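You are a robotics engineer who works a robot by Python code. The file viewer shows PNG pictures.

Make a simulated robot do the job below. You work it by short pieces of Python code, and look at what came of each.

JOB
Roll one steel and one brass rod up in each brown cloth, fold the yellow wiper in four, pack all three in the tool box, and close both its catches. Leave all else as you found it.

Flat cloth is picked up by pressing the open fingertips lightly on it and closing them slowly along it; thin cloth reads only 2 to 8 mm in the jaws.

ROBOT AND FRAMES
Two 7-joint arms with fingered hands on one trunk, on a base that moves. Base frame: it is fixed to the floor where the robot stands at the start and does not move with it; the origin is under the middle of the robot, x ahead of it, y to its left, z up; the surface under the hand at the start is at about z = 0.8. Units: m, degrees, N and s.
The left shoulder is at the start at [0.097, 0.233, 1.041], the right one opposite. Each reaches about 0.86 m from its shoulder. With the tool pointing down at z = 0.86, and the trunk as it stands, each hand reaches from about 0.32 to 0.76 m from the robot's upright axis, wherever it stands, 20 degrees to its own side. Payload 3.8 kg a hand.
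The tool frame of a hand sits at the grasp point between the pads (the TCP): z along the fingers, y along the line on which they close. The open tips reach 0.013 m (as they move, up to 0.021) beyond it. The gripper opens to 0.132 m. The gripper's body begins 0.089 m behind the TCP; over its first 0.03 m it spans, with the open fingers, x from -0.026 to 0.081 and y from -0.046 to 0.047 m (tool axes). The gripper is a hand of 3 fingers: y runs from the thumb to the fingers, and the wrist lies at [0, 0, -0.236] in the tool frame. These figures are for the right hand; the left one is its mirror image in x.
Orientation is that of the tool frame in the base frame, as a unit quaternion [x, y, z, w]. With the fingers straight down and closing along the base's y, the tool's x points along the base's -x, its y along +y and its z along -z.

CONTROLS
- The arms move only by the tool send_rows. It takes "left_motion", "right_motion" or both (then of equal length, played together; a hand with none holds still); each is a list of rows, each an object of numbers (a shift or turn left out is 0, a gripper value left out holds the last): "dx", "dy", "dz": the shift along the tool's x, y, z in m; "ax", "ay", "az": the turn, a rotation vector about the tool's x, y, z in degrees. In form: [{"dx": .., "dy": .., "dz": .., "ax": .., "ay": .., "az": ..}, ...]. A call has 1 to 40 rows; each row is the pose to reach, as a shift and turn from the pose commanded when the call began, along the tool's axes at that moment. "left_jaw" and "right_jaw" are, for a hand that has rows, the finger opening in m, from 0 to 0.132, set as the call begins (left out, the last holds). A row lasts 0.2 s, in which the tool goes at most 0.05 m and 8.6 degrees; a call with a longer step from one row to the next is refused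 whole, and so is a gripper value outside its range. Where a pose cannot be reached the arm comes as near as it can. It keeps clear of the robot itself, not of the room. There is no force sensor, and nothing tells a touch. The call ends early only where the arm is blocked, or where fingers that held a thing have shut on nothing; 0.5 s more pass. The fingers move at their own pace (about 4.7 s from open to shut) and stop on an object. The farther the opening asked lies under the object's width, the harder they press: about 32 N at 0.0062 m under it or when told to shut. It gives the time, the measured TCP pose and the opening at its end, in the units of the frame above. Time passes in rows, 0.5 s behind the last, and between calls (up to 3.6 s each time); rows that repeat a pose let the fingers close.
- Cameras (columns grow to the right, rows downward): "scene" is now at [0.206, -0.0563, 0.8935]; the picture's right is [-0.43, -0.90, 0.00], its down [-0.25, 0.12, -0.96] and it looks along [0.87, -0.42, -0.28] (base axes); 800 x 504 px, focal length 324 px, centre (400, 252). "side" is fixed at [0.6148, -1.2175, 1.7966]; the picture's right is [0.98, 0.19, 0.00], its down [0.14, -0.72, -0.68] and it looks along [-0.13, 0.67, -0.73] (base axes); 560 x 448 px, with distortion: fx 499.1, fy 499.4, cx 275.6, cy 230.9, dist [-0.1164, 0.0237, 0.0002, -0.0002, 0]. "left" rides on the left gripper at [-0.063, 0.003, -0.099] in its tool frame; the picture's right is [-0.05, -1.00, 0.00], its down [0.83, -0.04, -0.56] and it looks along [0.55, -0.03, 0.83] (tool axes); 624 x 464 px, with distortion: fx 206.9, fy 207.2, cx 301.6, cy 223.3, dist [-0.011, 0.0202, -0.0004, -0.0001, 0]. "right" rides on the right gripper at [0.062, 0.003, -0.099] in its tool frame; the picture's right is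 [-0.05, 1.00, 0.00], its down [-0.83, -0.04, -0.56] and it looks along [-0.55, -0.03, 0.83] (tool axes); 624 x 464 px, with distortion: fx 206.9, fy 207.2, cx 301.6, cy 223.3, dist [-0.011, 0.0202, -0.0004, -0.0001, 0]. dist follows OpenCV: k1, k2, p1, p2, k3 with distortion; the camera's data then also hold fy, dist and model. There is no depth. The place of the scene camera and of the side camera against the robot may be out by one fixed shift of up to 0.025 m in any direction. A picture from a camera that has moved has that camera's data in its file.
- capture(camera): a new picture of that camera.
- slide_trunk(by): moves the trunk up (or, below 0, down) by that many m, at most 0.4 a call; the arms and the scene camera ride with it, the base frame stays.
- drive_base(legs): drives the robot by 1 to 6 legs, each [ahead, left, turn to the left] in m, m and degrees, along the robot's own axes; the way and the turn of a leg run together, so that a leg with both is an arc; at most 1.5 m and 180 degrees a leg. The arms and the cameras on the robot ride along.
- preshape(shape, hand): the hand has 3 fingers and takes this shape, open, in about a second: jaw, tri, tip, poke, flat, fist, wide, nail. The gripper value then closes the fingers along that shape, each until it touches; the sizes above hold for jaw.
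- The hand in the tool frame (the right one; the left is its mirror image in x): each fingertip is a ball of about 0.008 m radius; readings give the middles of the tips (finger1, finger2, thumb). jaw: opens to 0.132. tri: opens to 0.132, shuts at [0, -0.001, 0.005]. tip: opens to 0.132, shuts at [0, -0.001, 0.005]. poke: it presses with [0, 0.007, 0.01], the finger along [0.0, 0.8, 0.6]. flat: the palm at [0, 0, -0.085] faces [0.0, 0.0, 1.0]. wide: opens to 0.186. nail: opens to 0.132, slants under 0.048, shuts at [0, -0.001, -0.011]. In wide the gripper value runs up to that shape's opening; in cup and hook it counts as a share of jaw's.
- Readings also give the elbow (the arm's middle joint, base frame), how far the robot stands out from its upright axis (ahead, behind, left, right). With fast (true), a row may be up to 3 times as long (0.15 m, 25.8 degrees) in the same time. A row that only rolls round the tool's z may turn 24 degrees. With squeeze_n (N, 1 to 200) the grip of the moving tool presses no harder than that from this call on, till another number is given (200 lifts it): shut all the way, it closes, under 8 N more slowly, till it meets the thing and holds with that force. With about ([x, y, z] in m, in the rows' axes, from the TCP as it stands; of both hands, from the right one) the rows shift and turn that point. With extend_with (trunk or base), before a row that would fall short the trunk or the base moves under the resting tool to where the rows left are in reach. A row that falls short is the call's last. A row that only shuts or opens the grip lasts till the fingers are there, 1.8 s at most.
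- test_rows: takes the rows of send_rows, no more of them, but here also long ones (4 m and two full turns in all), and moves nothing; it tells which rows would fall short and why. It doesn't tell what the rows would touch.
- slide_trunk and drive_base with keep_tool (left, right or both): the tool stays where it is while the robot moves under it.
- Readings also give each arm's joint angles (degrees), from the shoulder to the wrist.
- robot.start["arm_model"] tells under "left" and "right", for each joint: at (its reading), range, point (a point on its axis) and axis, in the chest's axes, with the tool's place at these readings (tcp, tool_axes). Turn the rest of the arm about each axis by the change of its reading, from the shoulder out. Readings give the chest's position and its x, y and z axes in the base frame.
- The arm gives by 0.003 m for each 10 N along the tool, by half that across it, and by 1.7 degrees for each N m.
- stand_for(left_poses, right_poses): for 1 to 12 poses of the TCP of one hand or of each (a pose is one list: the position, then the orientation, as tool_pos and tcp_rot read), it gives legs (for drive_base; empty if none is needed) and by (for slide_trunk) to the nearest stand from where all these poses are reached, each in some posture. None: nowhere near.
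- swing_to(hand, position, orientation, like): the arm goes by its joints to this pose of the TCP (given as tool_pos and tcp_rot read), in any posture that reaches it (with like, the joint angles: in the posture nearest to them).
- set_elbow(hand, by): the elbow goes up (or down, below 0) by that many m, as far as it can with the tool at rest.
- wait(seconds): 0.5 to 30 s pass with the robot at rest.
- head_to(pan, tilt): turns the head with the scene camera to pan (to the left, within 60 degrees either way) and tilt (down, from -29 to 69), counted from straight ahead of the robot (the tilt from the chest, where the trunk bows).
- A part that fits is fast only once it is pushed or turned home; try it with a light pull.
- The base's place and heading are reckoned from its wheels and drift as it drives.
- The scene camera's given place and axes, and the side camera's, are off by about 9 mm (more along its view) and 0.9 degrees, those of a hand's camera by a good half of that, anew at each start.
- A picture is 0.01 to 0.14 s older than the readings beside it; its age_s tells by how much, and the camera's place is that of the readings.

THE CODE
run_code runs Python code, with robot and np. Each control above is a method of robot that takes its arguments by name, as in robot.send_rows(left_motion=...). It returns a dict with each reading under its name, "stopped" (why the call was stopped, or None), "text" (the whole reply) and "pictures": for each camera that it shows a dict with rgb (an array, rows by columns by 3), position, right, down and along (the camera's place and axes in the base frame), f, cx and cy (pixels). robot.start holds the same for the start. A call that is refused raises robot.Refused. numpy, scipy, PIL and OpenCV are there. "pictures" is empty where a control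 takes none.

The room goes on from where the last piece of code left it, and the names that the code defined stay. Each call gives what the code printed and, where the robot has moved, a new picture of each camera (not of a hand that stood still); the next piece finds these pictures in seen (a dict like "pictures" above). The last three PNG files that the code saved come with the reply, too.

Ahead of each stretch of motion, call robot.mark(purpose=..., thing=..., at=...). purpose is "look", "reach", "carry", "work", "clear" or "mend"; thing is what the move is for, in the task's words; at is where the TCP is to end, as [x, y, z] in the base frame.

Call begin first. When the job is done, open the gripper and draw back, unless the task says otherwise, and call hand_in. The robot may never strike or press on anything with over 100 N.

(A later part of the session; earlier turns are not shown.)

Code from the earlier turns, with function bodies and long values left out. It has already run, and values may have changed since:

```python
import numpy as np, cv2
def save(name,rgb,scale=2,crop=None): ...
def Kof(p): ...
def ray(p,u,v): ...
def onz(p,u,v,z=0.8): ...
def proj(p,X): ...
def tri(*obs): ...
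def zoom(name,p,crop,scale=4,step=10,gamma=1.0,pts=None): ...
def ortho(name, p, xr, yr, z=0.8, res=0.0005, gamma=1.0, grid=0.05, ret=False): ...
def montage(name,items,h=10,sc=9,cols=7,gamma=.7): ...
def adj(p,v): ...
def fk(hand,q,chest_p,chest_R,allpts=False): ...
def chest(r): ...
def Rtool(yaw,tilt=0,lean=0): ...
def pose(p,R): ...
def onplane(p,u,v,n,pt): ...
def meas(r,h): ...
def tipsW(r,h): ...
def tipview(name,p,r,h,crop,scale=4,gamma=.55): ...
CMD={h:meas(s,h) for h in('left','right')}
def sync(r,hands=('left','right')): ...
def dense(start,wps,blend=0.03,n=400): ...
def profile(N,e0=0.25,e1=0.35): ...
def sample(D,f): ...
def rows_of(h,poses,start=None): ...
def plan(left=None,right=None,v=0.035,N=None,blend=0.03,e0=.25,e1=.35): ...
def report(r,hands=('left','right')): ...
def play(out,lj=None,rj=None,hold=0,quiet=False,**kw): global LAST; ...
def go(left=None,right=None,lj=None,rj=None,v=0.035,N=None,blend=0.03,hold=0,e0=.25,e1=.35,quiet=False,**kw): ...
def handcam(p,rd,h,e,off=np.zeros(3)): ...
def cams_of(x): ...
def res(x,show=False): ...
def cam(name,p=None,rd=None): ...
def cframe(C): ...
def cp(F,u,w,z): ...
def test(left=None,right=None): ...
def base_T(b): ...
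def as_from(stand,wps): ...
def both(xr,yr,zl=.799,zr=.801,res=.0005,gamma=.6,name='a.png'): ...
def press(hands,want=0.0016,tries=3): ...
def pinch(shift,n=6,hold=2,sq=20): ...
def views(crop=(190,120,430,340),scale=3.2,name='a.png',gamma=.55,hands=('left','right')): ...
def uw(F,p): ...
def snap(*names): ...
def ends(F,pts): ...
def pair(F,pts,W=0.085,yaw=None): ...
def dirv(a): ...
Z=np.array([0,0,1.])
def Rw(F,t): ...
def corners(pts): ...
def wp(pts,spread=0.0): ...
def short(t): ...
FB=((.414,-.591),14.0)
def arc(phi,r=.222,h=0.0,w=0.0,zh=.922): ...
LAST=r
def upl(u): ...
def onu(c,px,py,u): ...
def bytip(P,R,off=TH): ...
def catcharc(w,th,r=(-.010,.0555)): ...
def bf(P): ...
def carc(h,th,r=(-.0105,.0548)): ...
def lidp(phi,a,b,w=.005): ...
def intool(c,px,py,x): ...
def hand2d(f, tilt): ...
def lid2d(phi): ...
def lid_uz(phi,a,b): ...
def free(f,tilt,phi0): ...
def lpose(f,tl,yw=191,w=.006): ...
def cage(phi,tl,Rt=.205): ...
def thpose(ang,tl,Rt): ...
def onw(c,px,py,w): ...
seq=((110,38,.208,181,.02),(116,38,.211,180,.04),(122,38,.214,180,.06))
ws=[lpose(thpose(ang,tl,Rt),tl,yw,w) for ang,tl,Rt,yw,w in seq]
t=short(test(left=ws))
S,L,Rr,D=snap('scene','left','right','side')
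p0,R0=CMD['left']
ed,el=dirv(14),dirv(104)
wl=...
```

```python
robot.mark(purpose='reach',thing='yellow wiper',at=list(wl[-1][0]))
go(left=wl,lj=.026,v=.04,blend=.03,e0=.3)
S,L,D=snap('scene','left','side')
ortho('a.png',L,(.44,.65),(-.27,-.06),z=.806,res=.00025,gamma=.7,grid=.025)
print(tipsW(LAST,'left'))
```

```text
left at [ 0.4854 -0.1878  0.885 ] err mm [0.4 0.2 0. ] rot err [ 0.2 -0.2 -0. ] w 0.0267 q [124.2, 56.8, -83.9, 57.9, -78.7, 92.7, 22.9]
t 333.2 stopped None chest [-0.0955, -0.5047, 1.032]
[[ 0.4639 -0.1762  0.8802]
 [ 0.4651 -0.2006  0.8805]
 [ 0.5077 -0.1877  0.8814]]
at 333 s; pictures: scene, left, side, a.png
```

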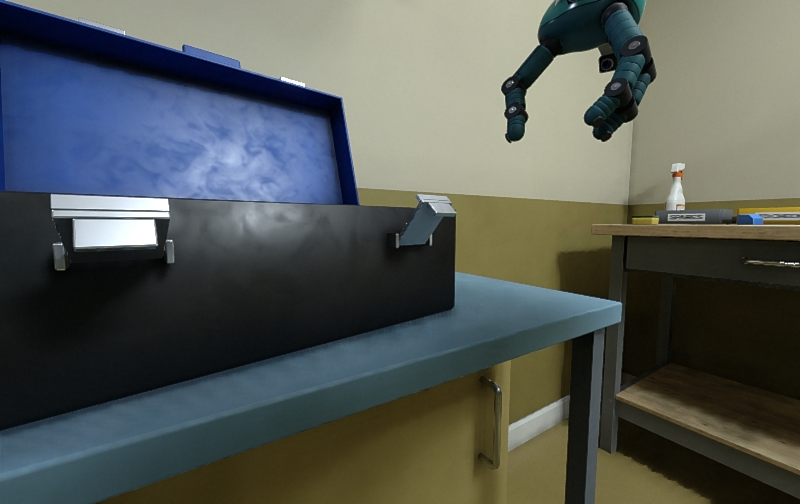

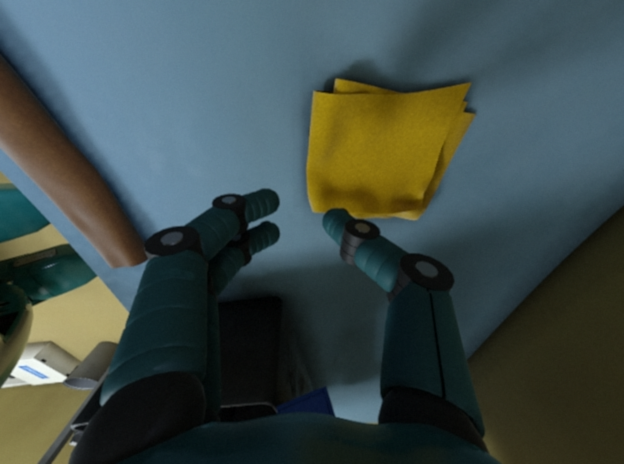

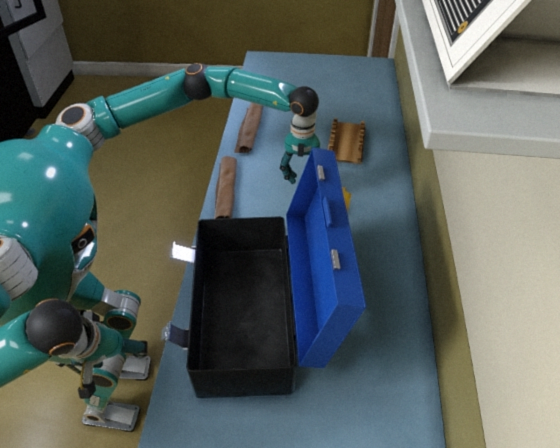

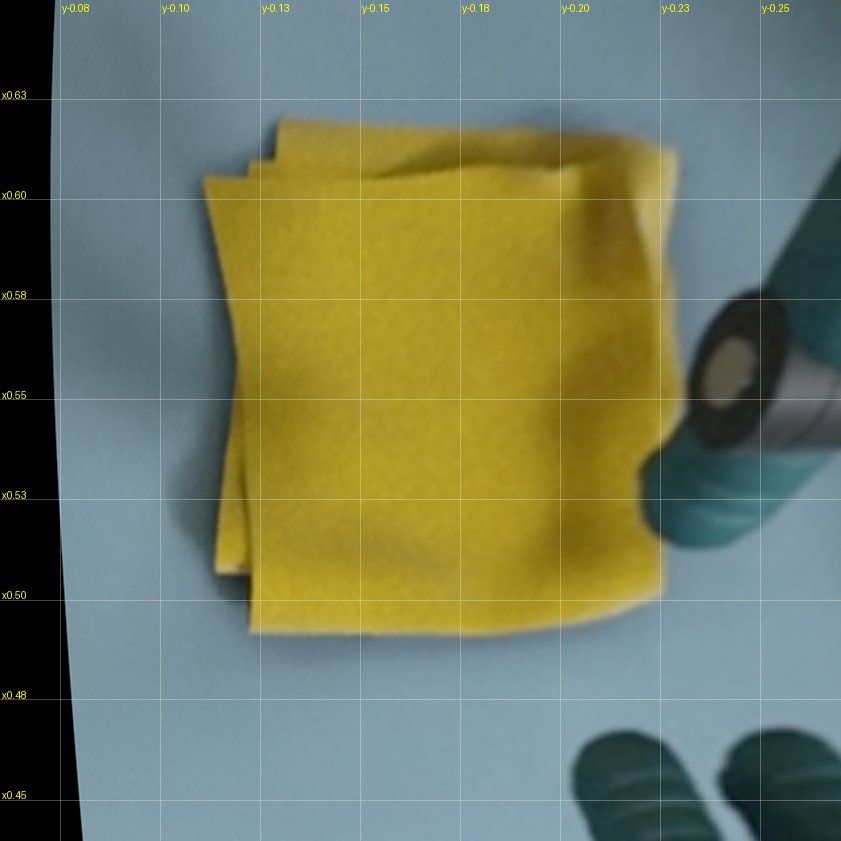

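```python
RW=Rtool(181,2)
robot.mark(purpose='reach',thing='yellow wiper',at=[.494,-.184,.812])
go(left=[((.493,-.185,.835),RW),((.494,-.184,.8105),RW)],v=.018,e1=.6)
press(['left'],want=.0013)
pinch({'left':(0,0,0)},n=6,hold=2,sq=20)
L,=snap('left');zoom('a.png',L,(200,90,520,300),4.5,gamma=.6)
```

```text
left at [ 0.4942 -0.184   0.8109] err mm [ 0.2 -0.   0.4] rot err [-0.1  0.1 -0. ] w 0.0267 q [118.3, 56.2, -86.9, 59.4, -79.5, 82.7, 23.0]
t 335.0 stopped None chest [-0.0955, -0.5047, 1.0315]
left at [ 0.4944 -0.1841  0.8099] err mm [ 0.4 -0.1  1.4] rot err [-0.1 -0.  -0. ] w 0.0268 q [118.2, 56.2, -86.9, 59.5, -79.5, 82.6, 23.0]
t 335.4 stopped None chest [-0.0956, -0.5048, 1.0315]
left at [ 0.4941 -0.1849  0.8105] err mm [ 0.1 -0.9  2. ] rot err [-0.2  0.1 -0. ] w 0.0 q [118.3, 56.3, -86.8, 59.5, -79.5, 82.6, 23.0]
t 338.8 stopped None chest [-0.0957, -0.5049, 1.0315]
at 339 s; pictures: scene, left, side, a.png
```

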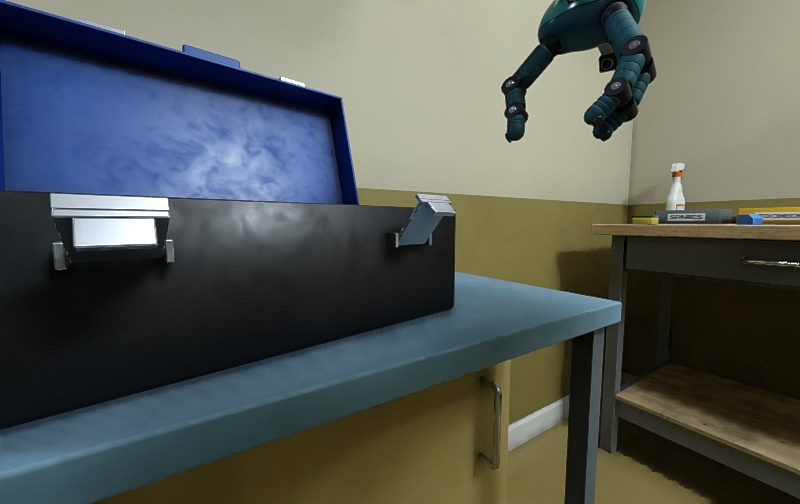

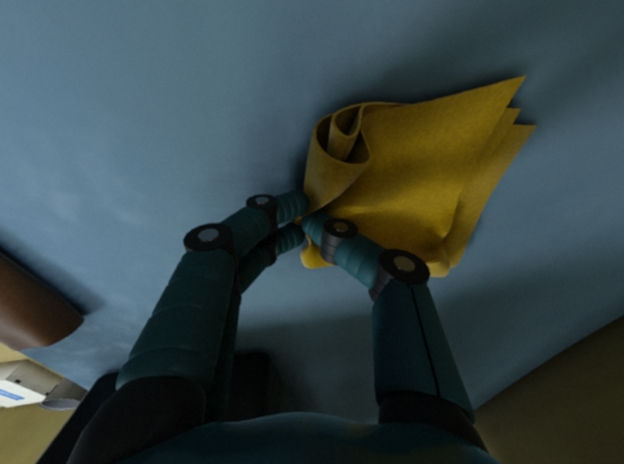

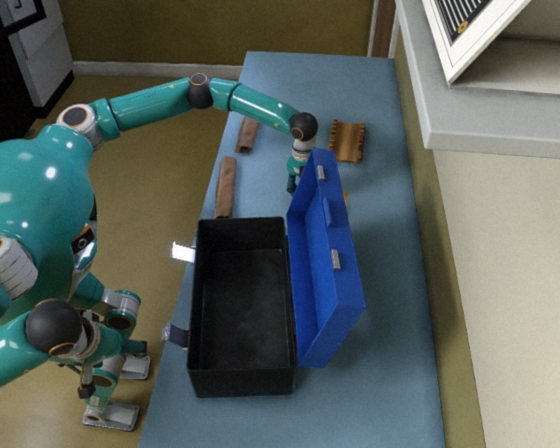

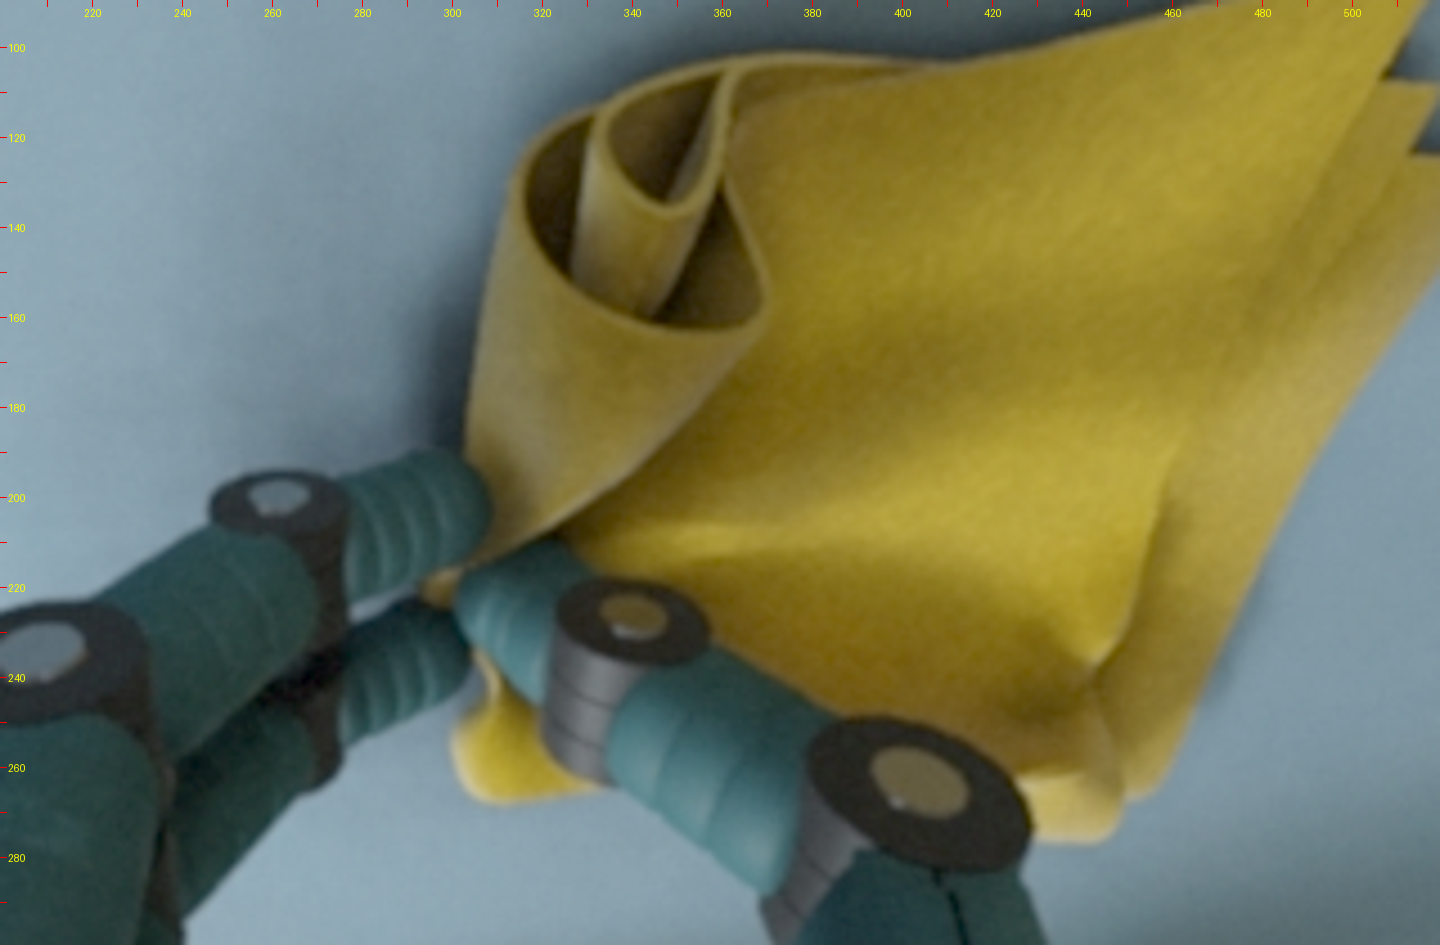

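```python
ws=[((.488,-.184,.86),Rtool(181,5)),((.465,-.19,.95),Rtool(178,8)),((.41,-.26,1.065),Rtool(155,8)),(cp(FB,-.03,.14,1.075),Rtool(122,12)),(cp(FB,-.028,-.03,1.05),Rtool(104,20)),(cp(FB,-.025,-.115,.955),Rtool(104,24))]
print(short(test(left=ws)))
robot.mark(purpose='carry',thing='yellow wiper',at=list(ws[-1][0]))
go(left=ws[:2],v=.02,blend=.03,e1=.9)
L,=snap('left');zoom('b.png',L,(200,60,450,300),3,gamma=.6)
```

```text
every row is in reach
left at [ 0.4653 -0.1901  0.95  ] err mm [ 0.3 -0.1  0. ] rot err [ 0.2 -0.1 -0.3] w 0.0 q [129.5, 66.3, -82.0, 73.1, -79.3, 91.3, 27.0]
t 342.0 stopped None chest [-0.0955, -0.5047, 1.0315]
at 343 s; pictures: scene, left, side, b.png
```

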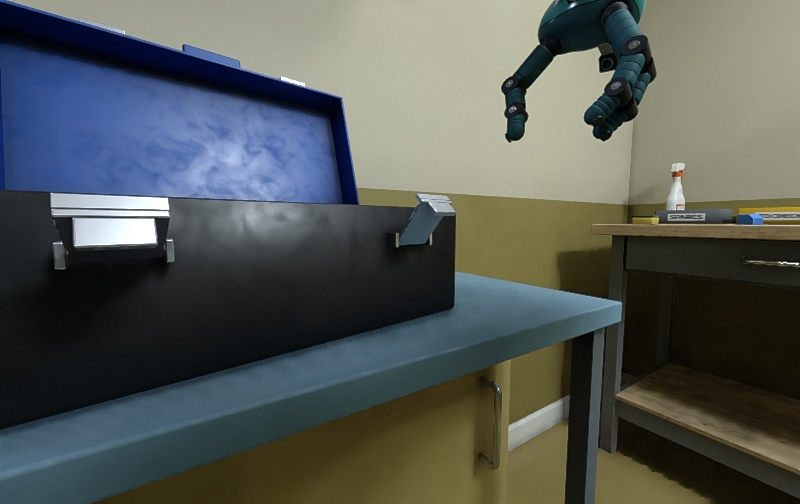

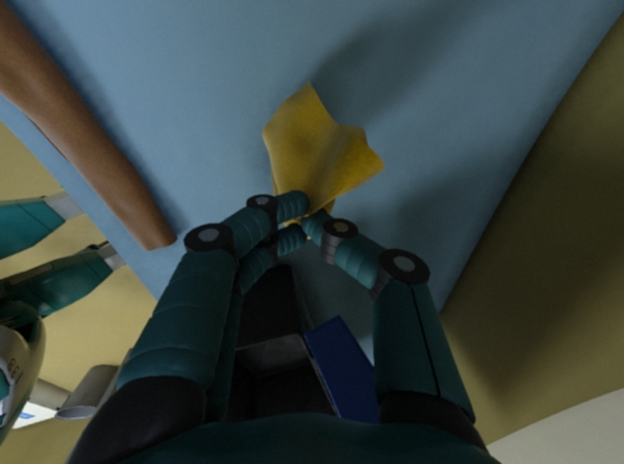

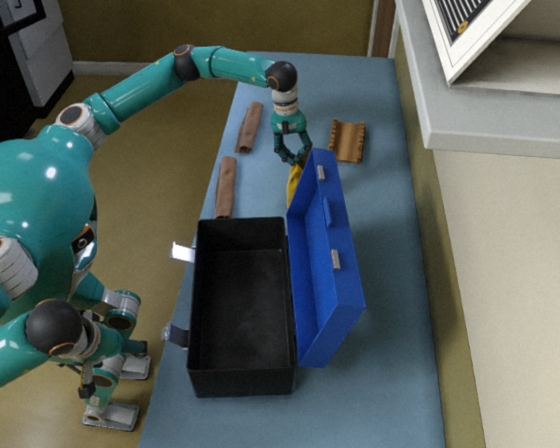

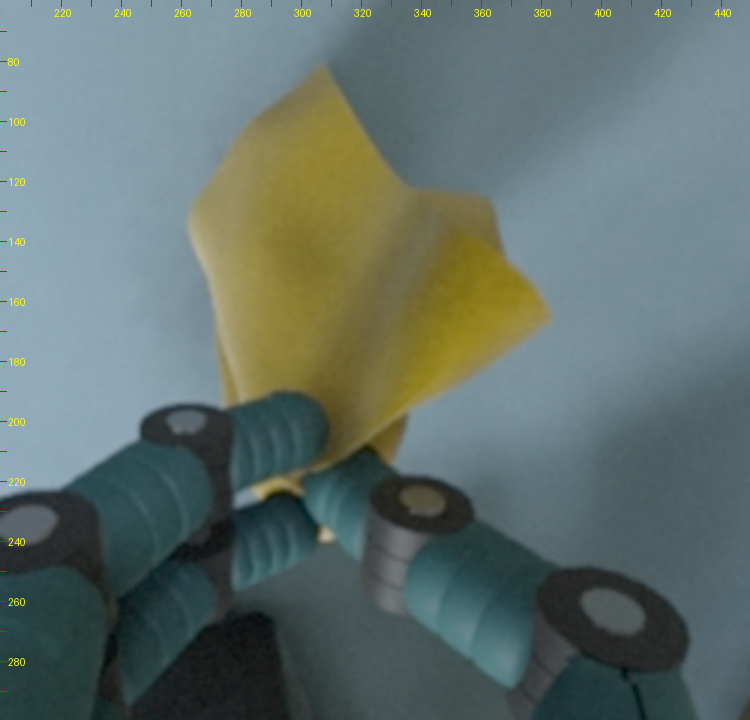

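```python
robot.mark(purpose='carry',thing='yellow wiper',at=list(ws[4][0]))
go(left=ws[2:5],v=.03,blend=.04)
S,L,Rr,D=snap('scene','left','right','side')
zoom('a.png',S,(170,0,400,210),4.5,gamma=.6)
zoom('b.png',L,(200,60,450,300),3,gamma=.6)
zoom('c.png',D,(180,180,300,330),6,gamma=.6)
```

```text
left at [ 0.3943 -0.6276  1.05  ] err mm [ 0.2 -0.7 -0. ] rot err [ 0.3 -0.2  0.1] w 0.0 q [143.7, 21.7, -68.6, 54.7, -70.7, 89.1, -13.1]
t 348.7 stopped None chest [-0.0952, -0.5046, 1.0304]
at 351 s; pictures: scene, left, side, a.png, b.png, c.png
```

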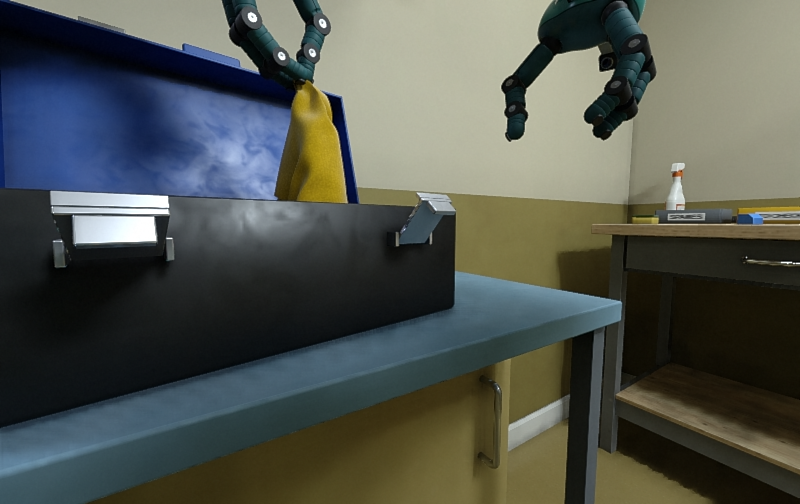

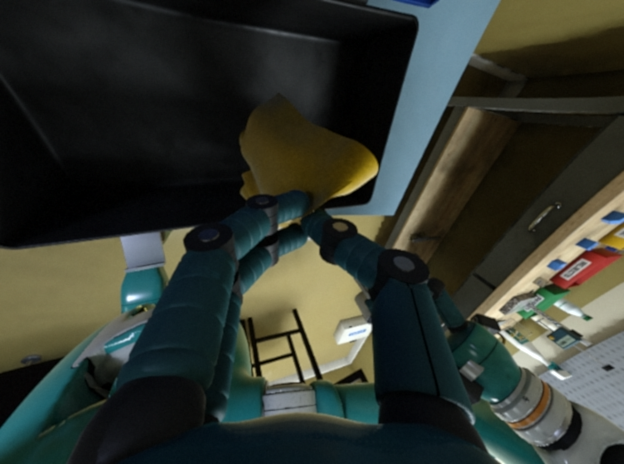

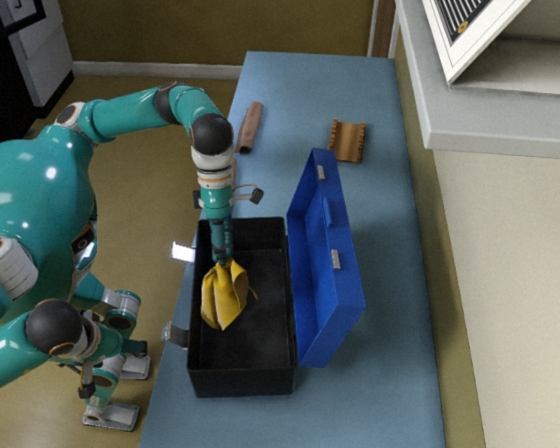

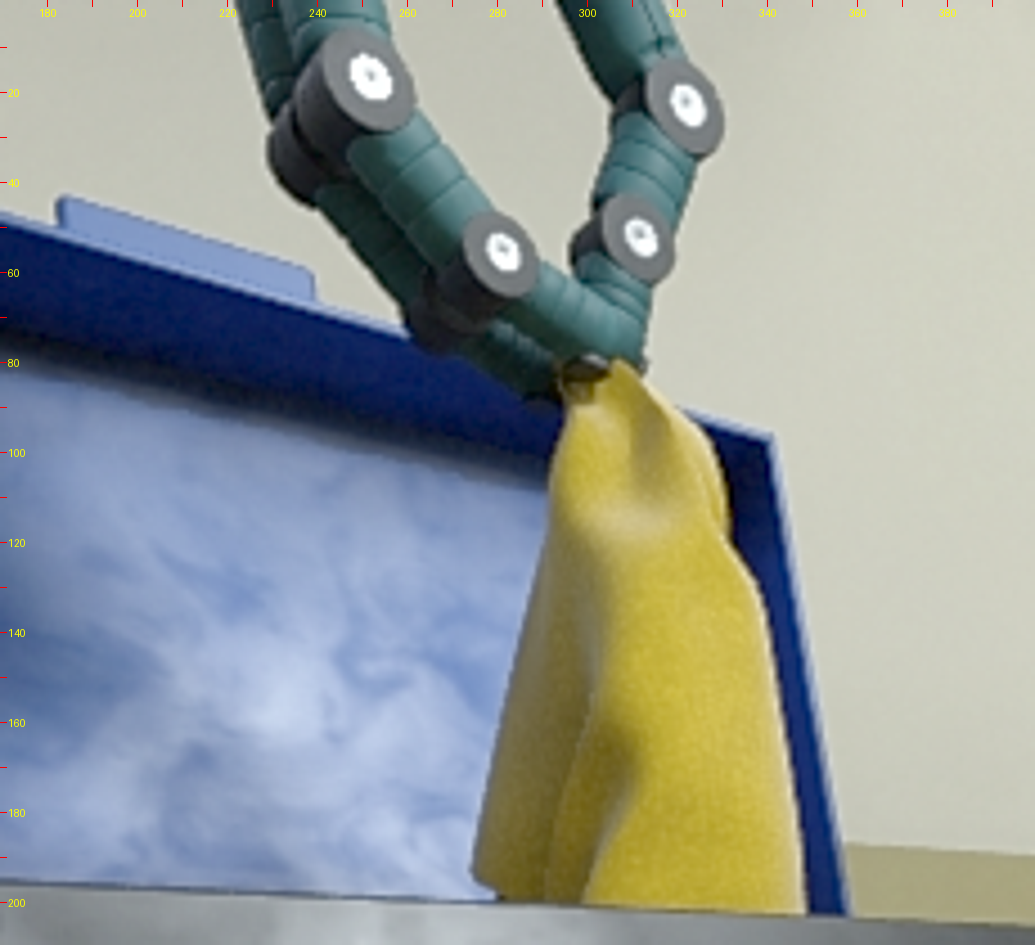

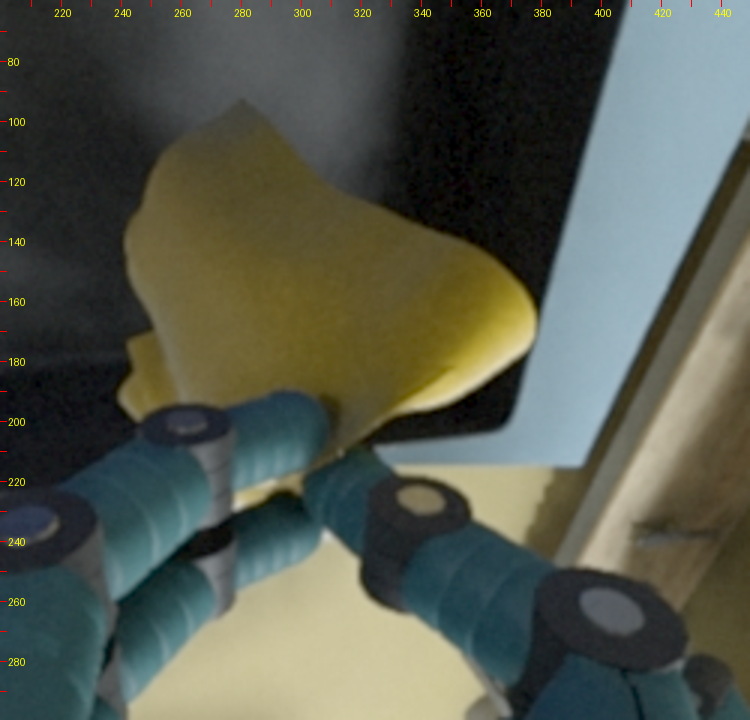

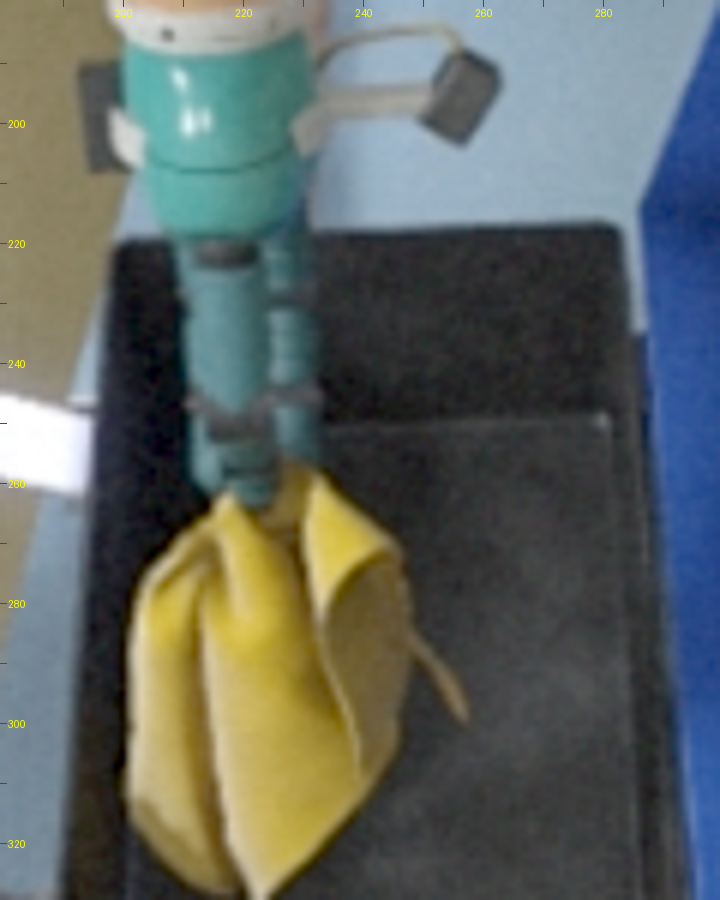

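```python
S,L,Rr,D=snap('scene','left','right','side')
zoom('a.png',Rr,(120,220,330,400),6,gamma=.55)
ims=[np.asarray(robot.capture(camera='side')['pictures']['side']['rgb']).astype(float) for _ in range(4)]
D2=dict(D);D2['rgb']=np.mean(ims,0)
zoom('c.png',D2,(190,240,270,340),11,gamma=.7)
print(LAST['left_width'],LAST['left_fingertips'])
```

```text
0.0 [[-0.0122, 0.0029, 0.0047], [0.012, 0.0029, 0.0038], [-0.0002, -0.0088, 0.0036]]
at 358 s; pictures: a.png, c.png
```

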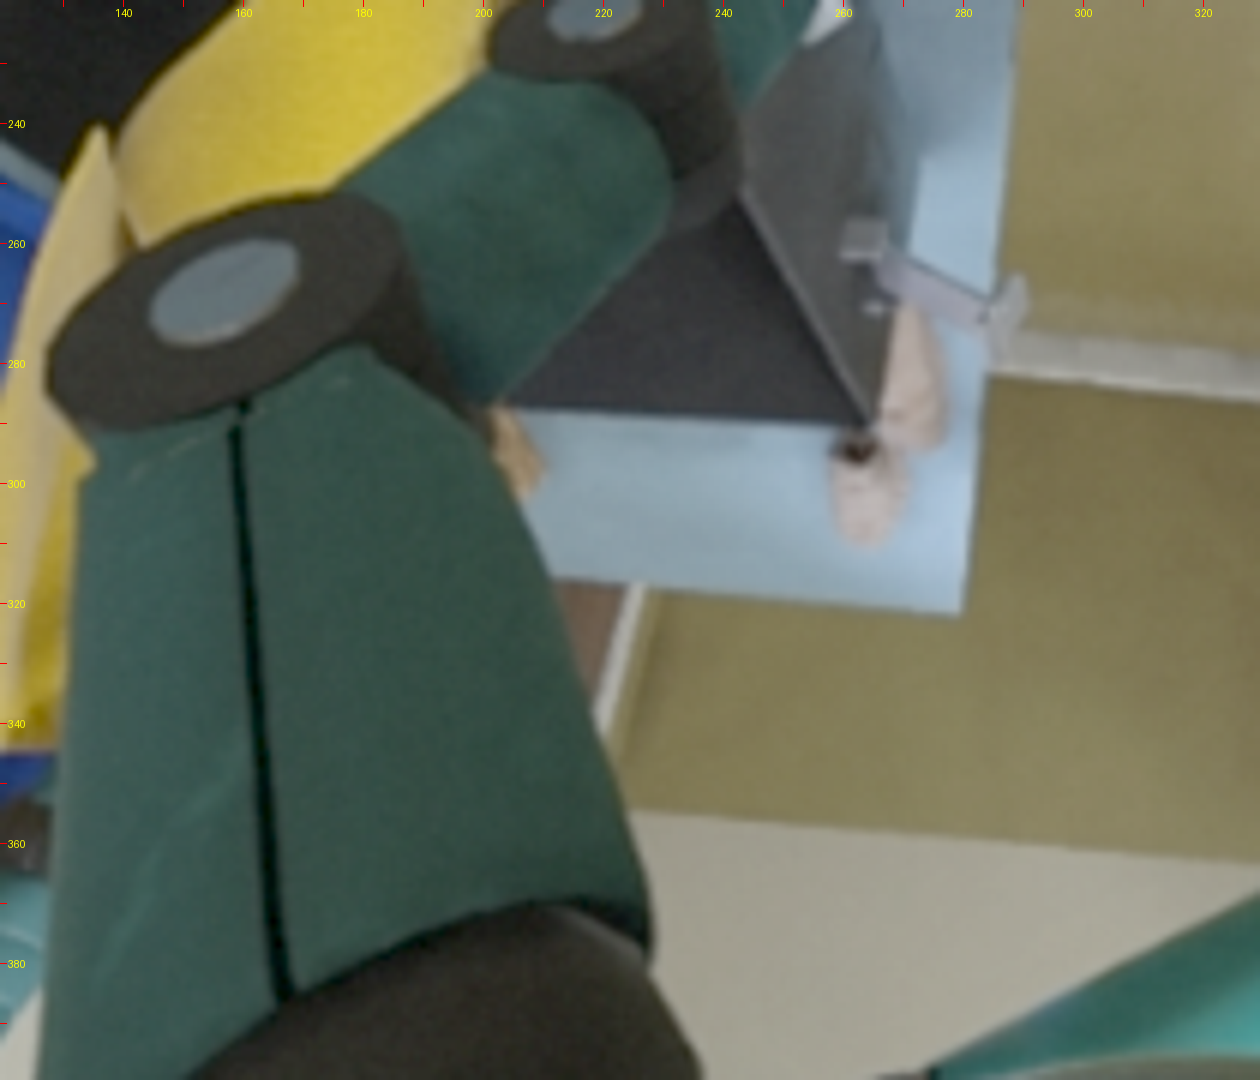

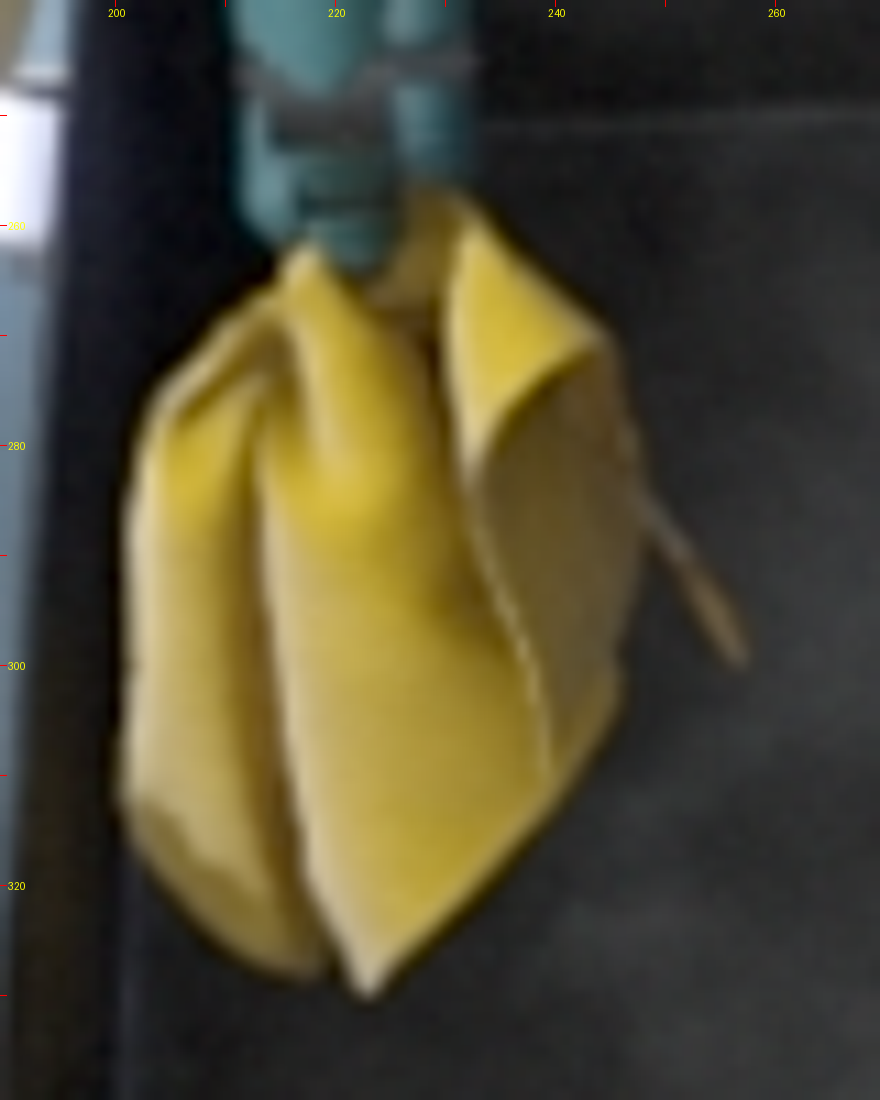

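```python
zoom('a.png',Rr,(60,150,280,400),4.5,gamma=.6)
for k,a,b in(('tip',(280,93),(257,300)),('cone',(378,166),(232,282))):
    q=tri((L,*a),(D,*b));print(k,bf(q[0]),q[1])
print(bf(CMD['left'][0]))
for a,b in(((185,199),(222.5,330)),((136,240),(239,310)),((136,240),(257,300))):
    q=tri((Rr,*a),(D,*b));print(bf(q[0]),q[1])
```

```text
tip [ 0.0358 -0.0504  0.9328] [0.0017, 0.0017]
cone [-0.0028 -0.084   1.0419] [0.0037, 0.0037]
[-0.028 -0.03   1.05 ]
[-0.0384 -0.0883  0.8888] [0.0029, 0.0029]
[-0.0001 -0.084   0.954 ] [0.0029, 0.0029]
[ 0.0366 -0.0494  0.935 ] [0.0023, 0.0023]
at 358 s; pictures: a.png
```

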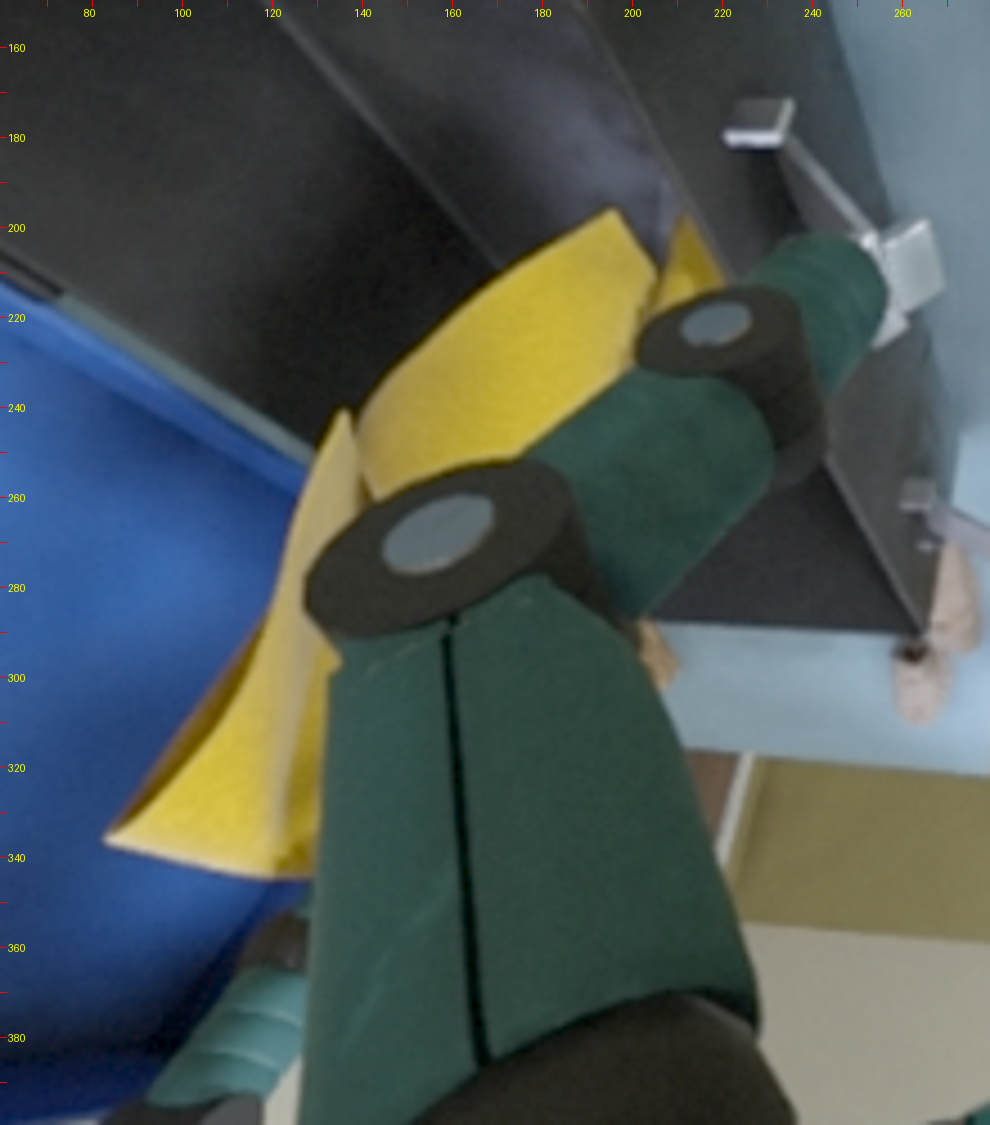

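```python
for k,a,b in(('low1',(196,195.5),(222.5,330)),('low2',(212,196.5),(218,328)),('low2b',(212,196.5),(201,313)),('cone',(83,336),(232,282)),('cone2',(83,336),(244,271)),('o',(136,240),(257,300))):
    q=tri((Rr,*a),(D,*b));print(k,bf(q[0]),q[1])
for k,a,b in(('S1',(275,193),(257,300)),('S2',(275,193),(247,290))):
    q=tri((S,*a),(D,*b));print(k,bf(q[0]),q[1])
print(bf(tri((S,340,130),(D,202,280))[0]),bf(tri((S,312,115),(D,202,280))[0]),tri((S,340,130),(D,202,280))[1],tri((S,312,115),(D,202,280))[1])
zoom('a.png',S,(255,60,375,210),7,gamma=.8)
```

```text
low1 [-0.0405 -0.0758  0.8695] [0.0036, 0.0036]
low2 [-0.0526 -0.0595  0.8544] [0.005, 0.005]
low2b [-0.0769 -0.0652  0.8872] [0.0172, 0.0172]
cone [-0.009  -0.0869  1.0552] [0.0057, 0.0057]
cone2 [ 0.0141 -0.063   1.0541] [0.0045, 0.0045]
o [ 0.0366 -0.0494  0.935 ] [0.0023, 0.0023]
S1 [ 0.04   -0.0408  0.9355] [0.0098, 0.0098]
S2 [ 0.0179 -0.0252  0.9378] [0.0019, 0.0019]
[-0.0705 -0.0495  0.9989] [-0.0678 -0.0343  1.0011] [0.0061, 0.0061] [0.0078, 0.0078]
at 358 s; pictures: a.png
```

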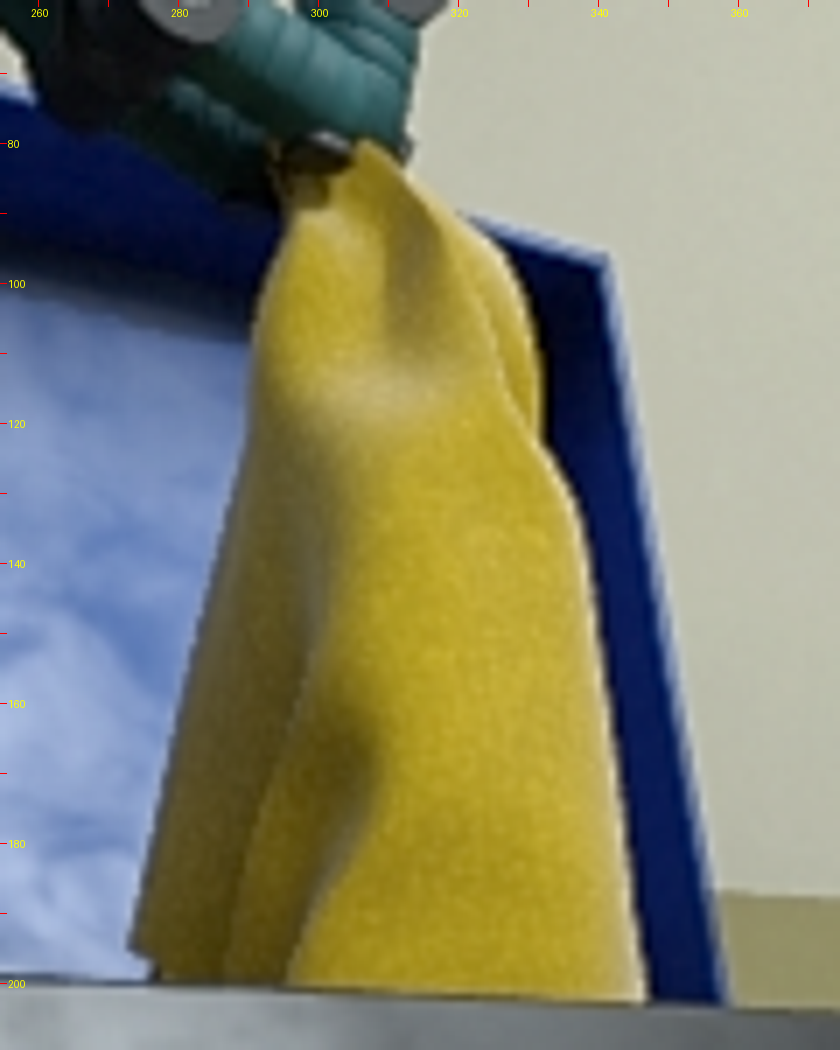

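```python
ws=[(cp(FB,-.035,-.01,1.10),Rtool(106,16)),(cp(FB,-.04,.04,1.14),Rtool(112,14))]
print(short(test(left=ws)))
robot.mark(purpose='mend',thing='yellow wiper',at=list(ws[-1][0]))
go(left=ws,v=.025)
S,L,Rr,D=snap('scene','left','right','side')
zoom('a.png',S,(130,0,330,210),5,gamma=.7)
zoom('b.png',Rr,(60,230,280,464),4,gamma=.6)
zoom('c.png',D,(170,180,270,310),8,gamma=.7)
```

```text
every row is in reach
left at [ 0.3655 -0.5627  1.1399] err mm [-0.  -0.8 -0.1] rot err [0.  0.2 0.1] w 0.0 q [152.6, 27.1, -67.6, 52.1, -66.9, 103.4, -6.9]
t 359.3 stopped None chest [-0.0952, -0.5046, 1.0304]
at 361 s; pictures: scene, left, side, a.png, b.png, c.png
```

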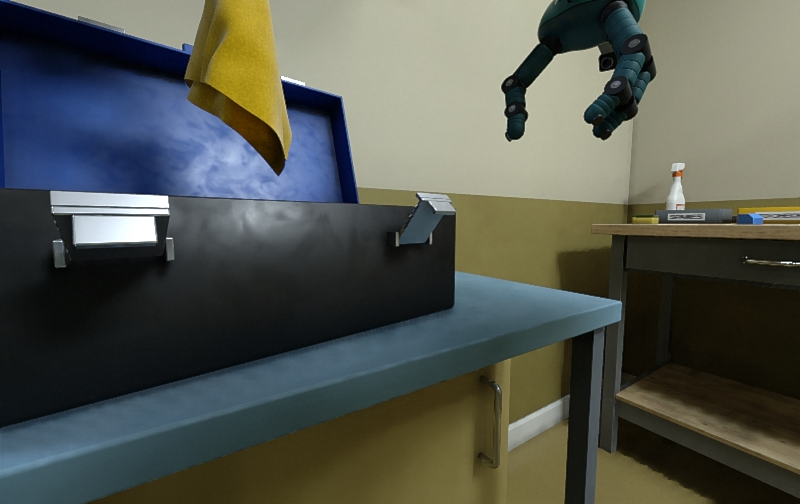

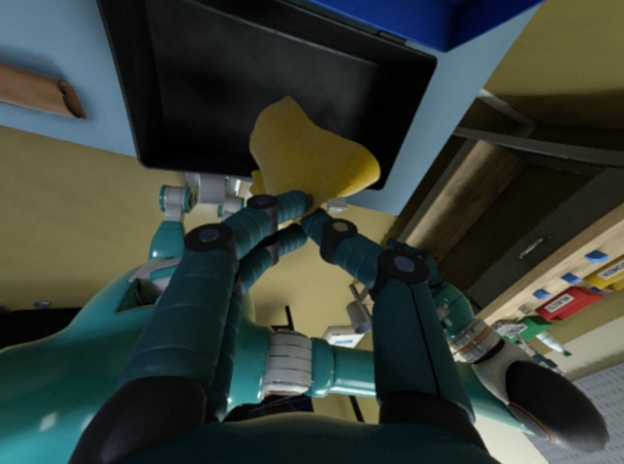

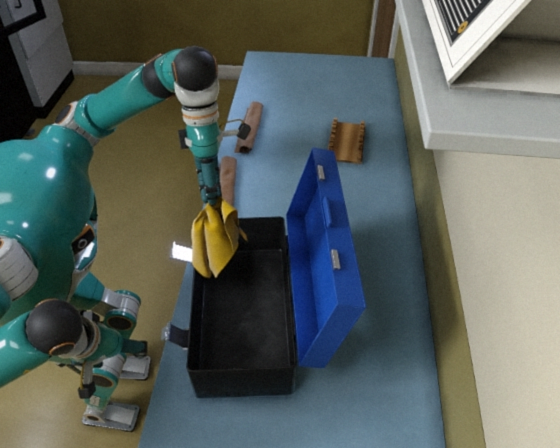

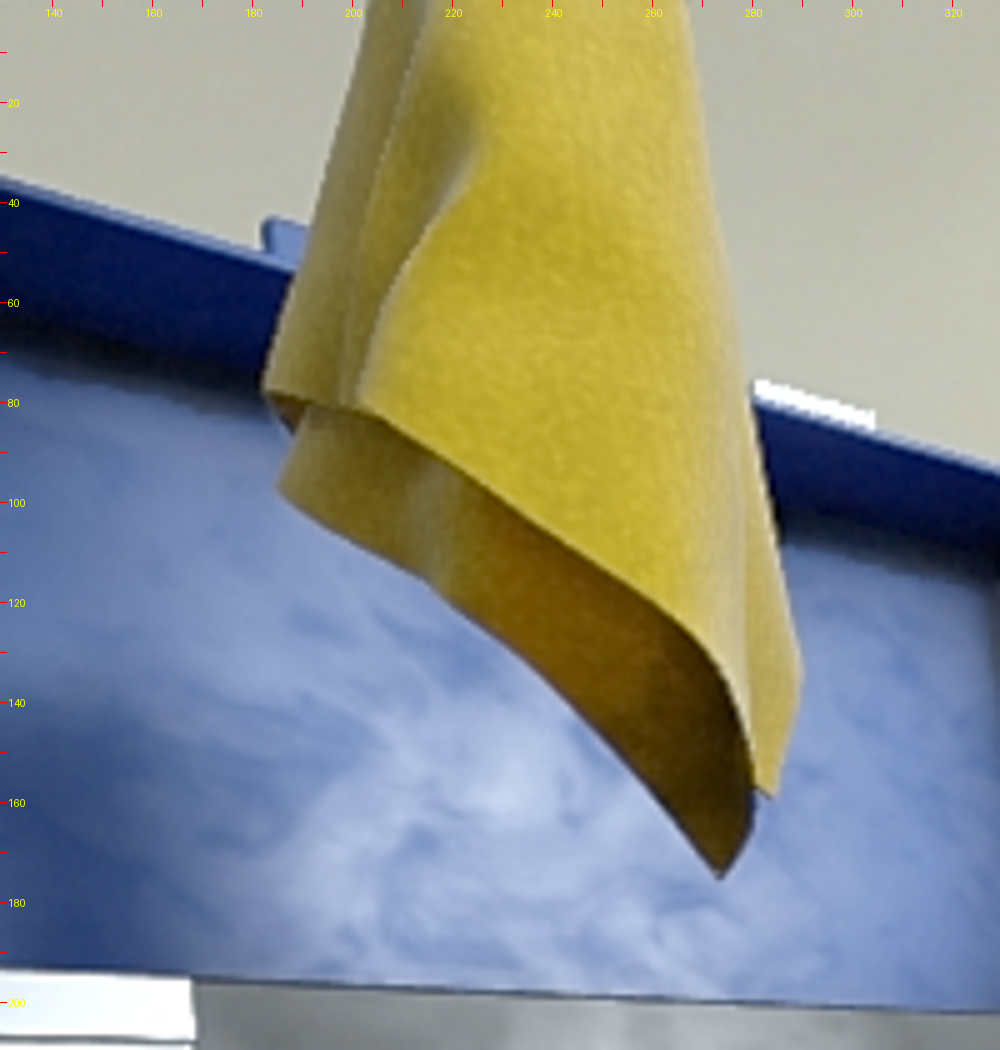

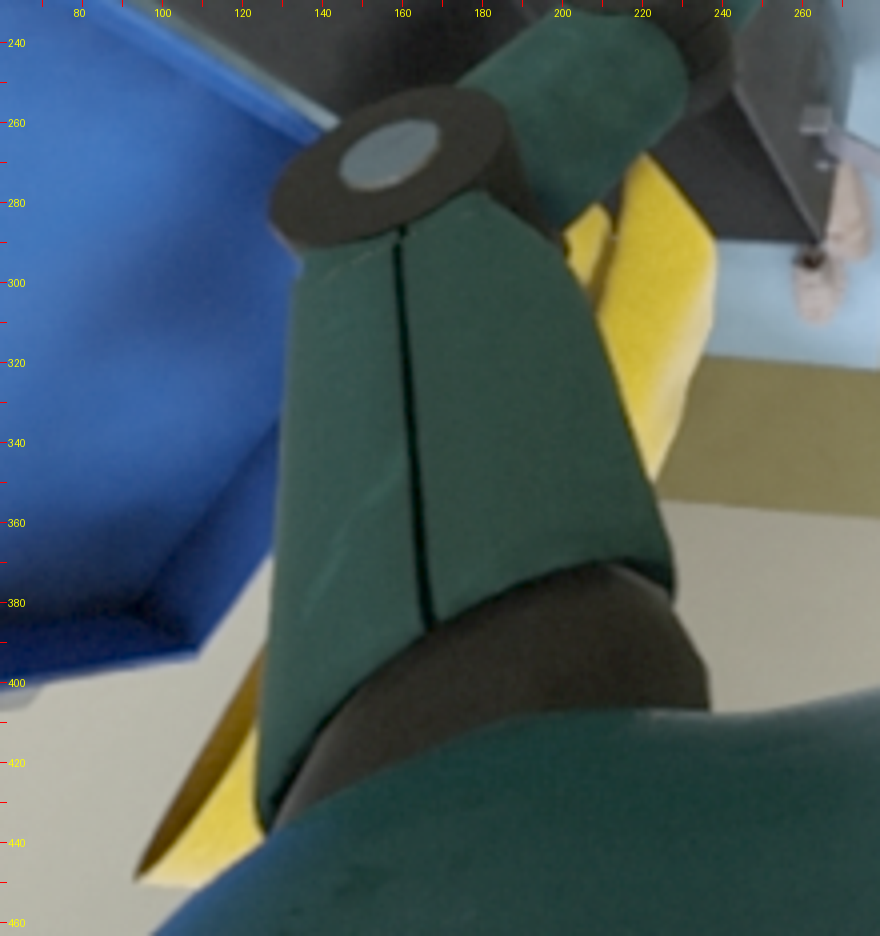

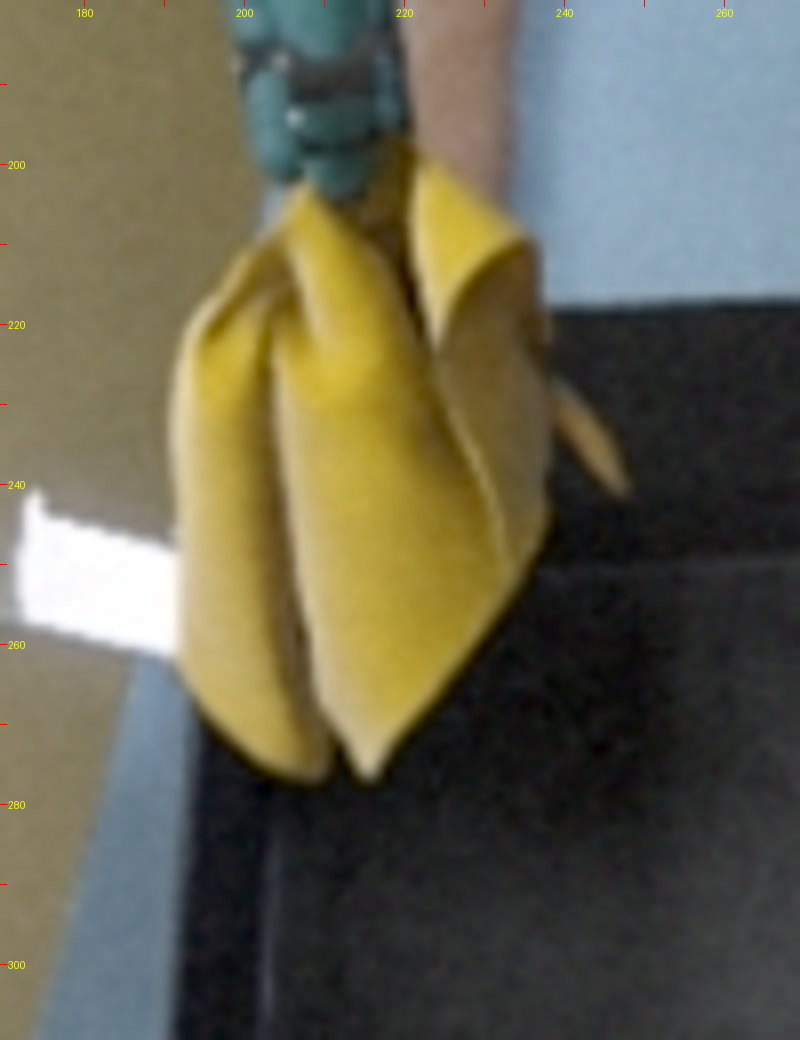

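```python
ws=[((.33,-.47,1.14),Rtool(108,12)),((.30,-.40,1.10),Rtool(102,6))]
print(short(test(left=ws)))
robot.mark(purpose='mend',thing='yellow wiper',at=[.37,-.13,1.02])
r=robot.drive_base(legs=[[0.02,0.2,0],[0.13,0.17,-1.6]]) if False else None
st=np.array(LAST['robot x, y, heading']);print(st)
tg=np.array([-0.04,-0.10,5.0]);a=np.radians(st[2]);d=tg[:2]-st[:2]
print([d[0]*np.cos(a)+d[1]*np.sin(a),-d[0]*np.sin(a)+d[1]*np.cos(a)])
for h in('left','right'):
    Rn,tn=base_T(st);Rs,ts=base_T(tg);print(h,Rs@Rn.T@(CMD[h][0]-tn)+ts, Rs@Rn.T@(np.array(LAST[h+'_elbow'])-tn)+ts)
```

```text
every row is in reach
[-0.1448 -0.5103  6.6   ]
[np.float64(0.15126417868214473), np.float64(0.3955354323541902)]
left [ 0.4687 -0.1658  1.14  ] [0.3026 0.1031 1.224 ]
right [ 0.3449 -0.4333  0.9991] [ 0.0928 -0.6394  1.1111]
at 366 s; pictures: scene, side
```

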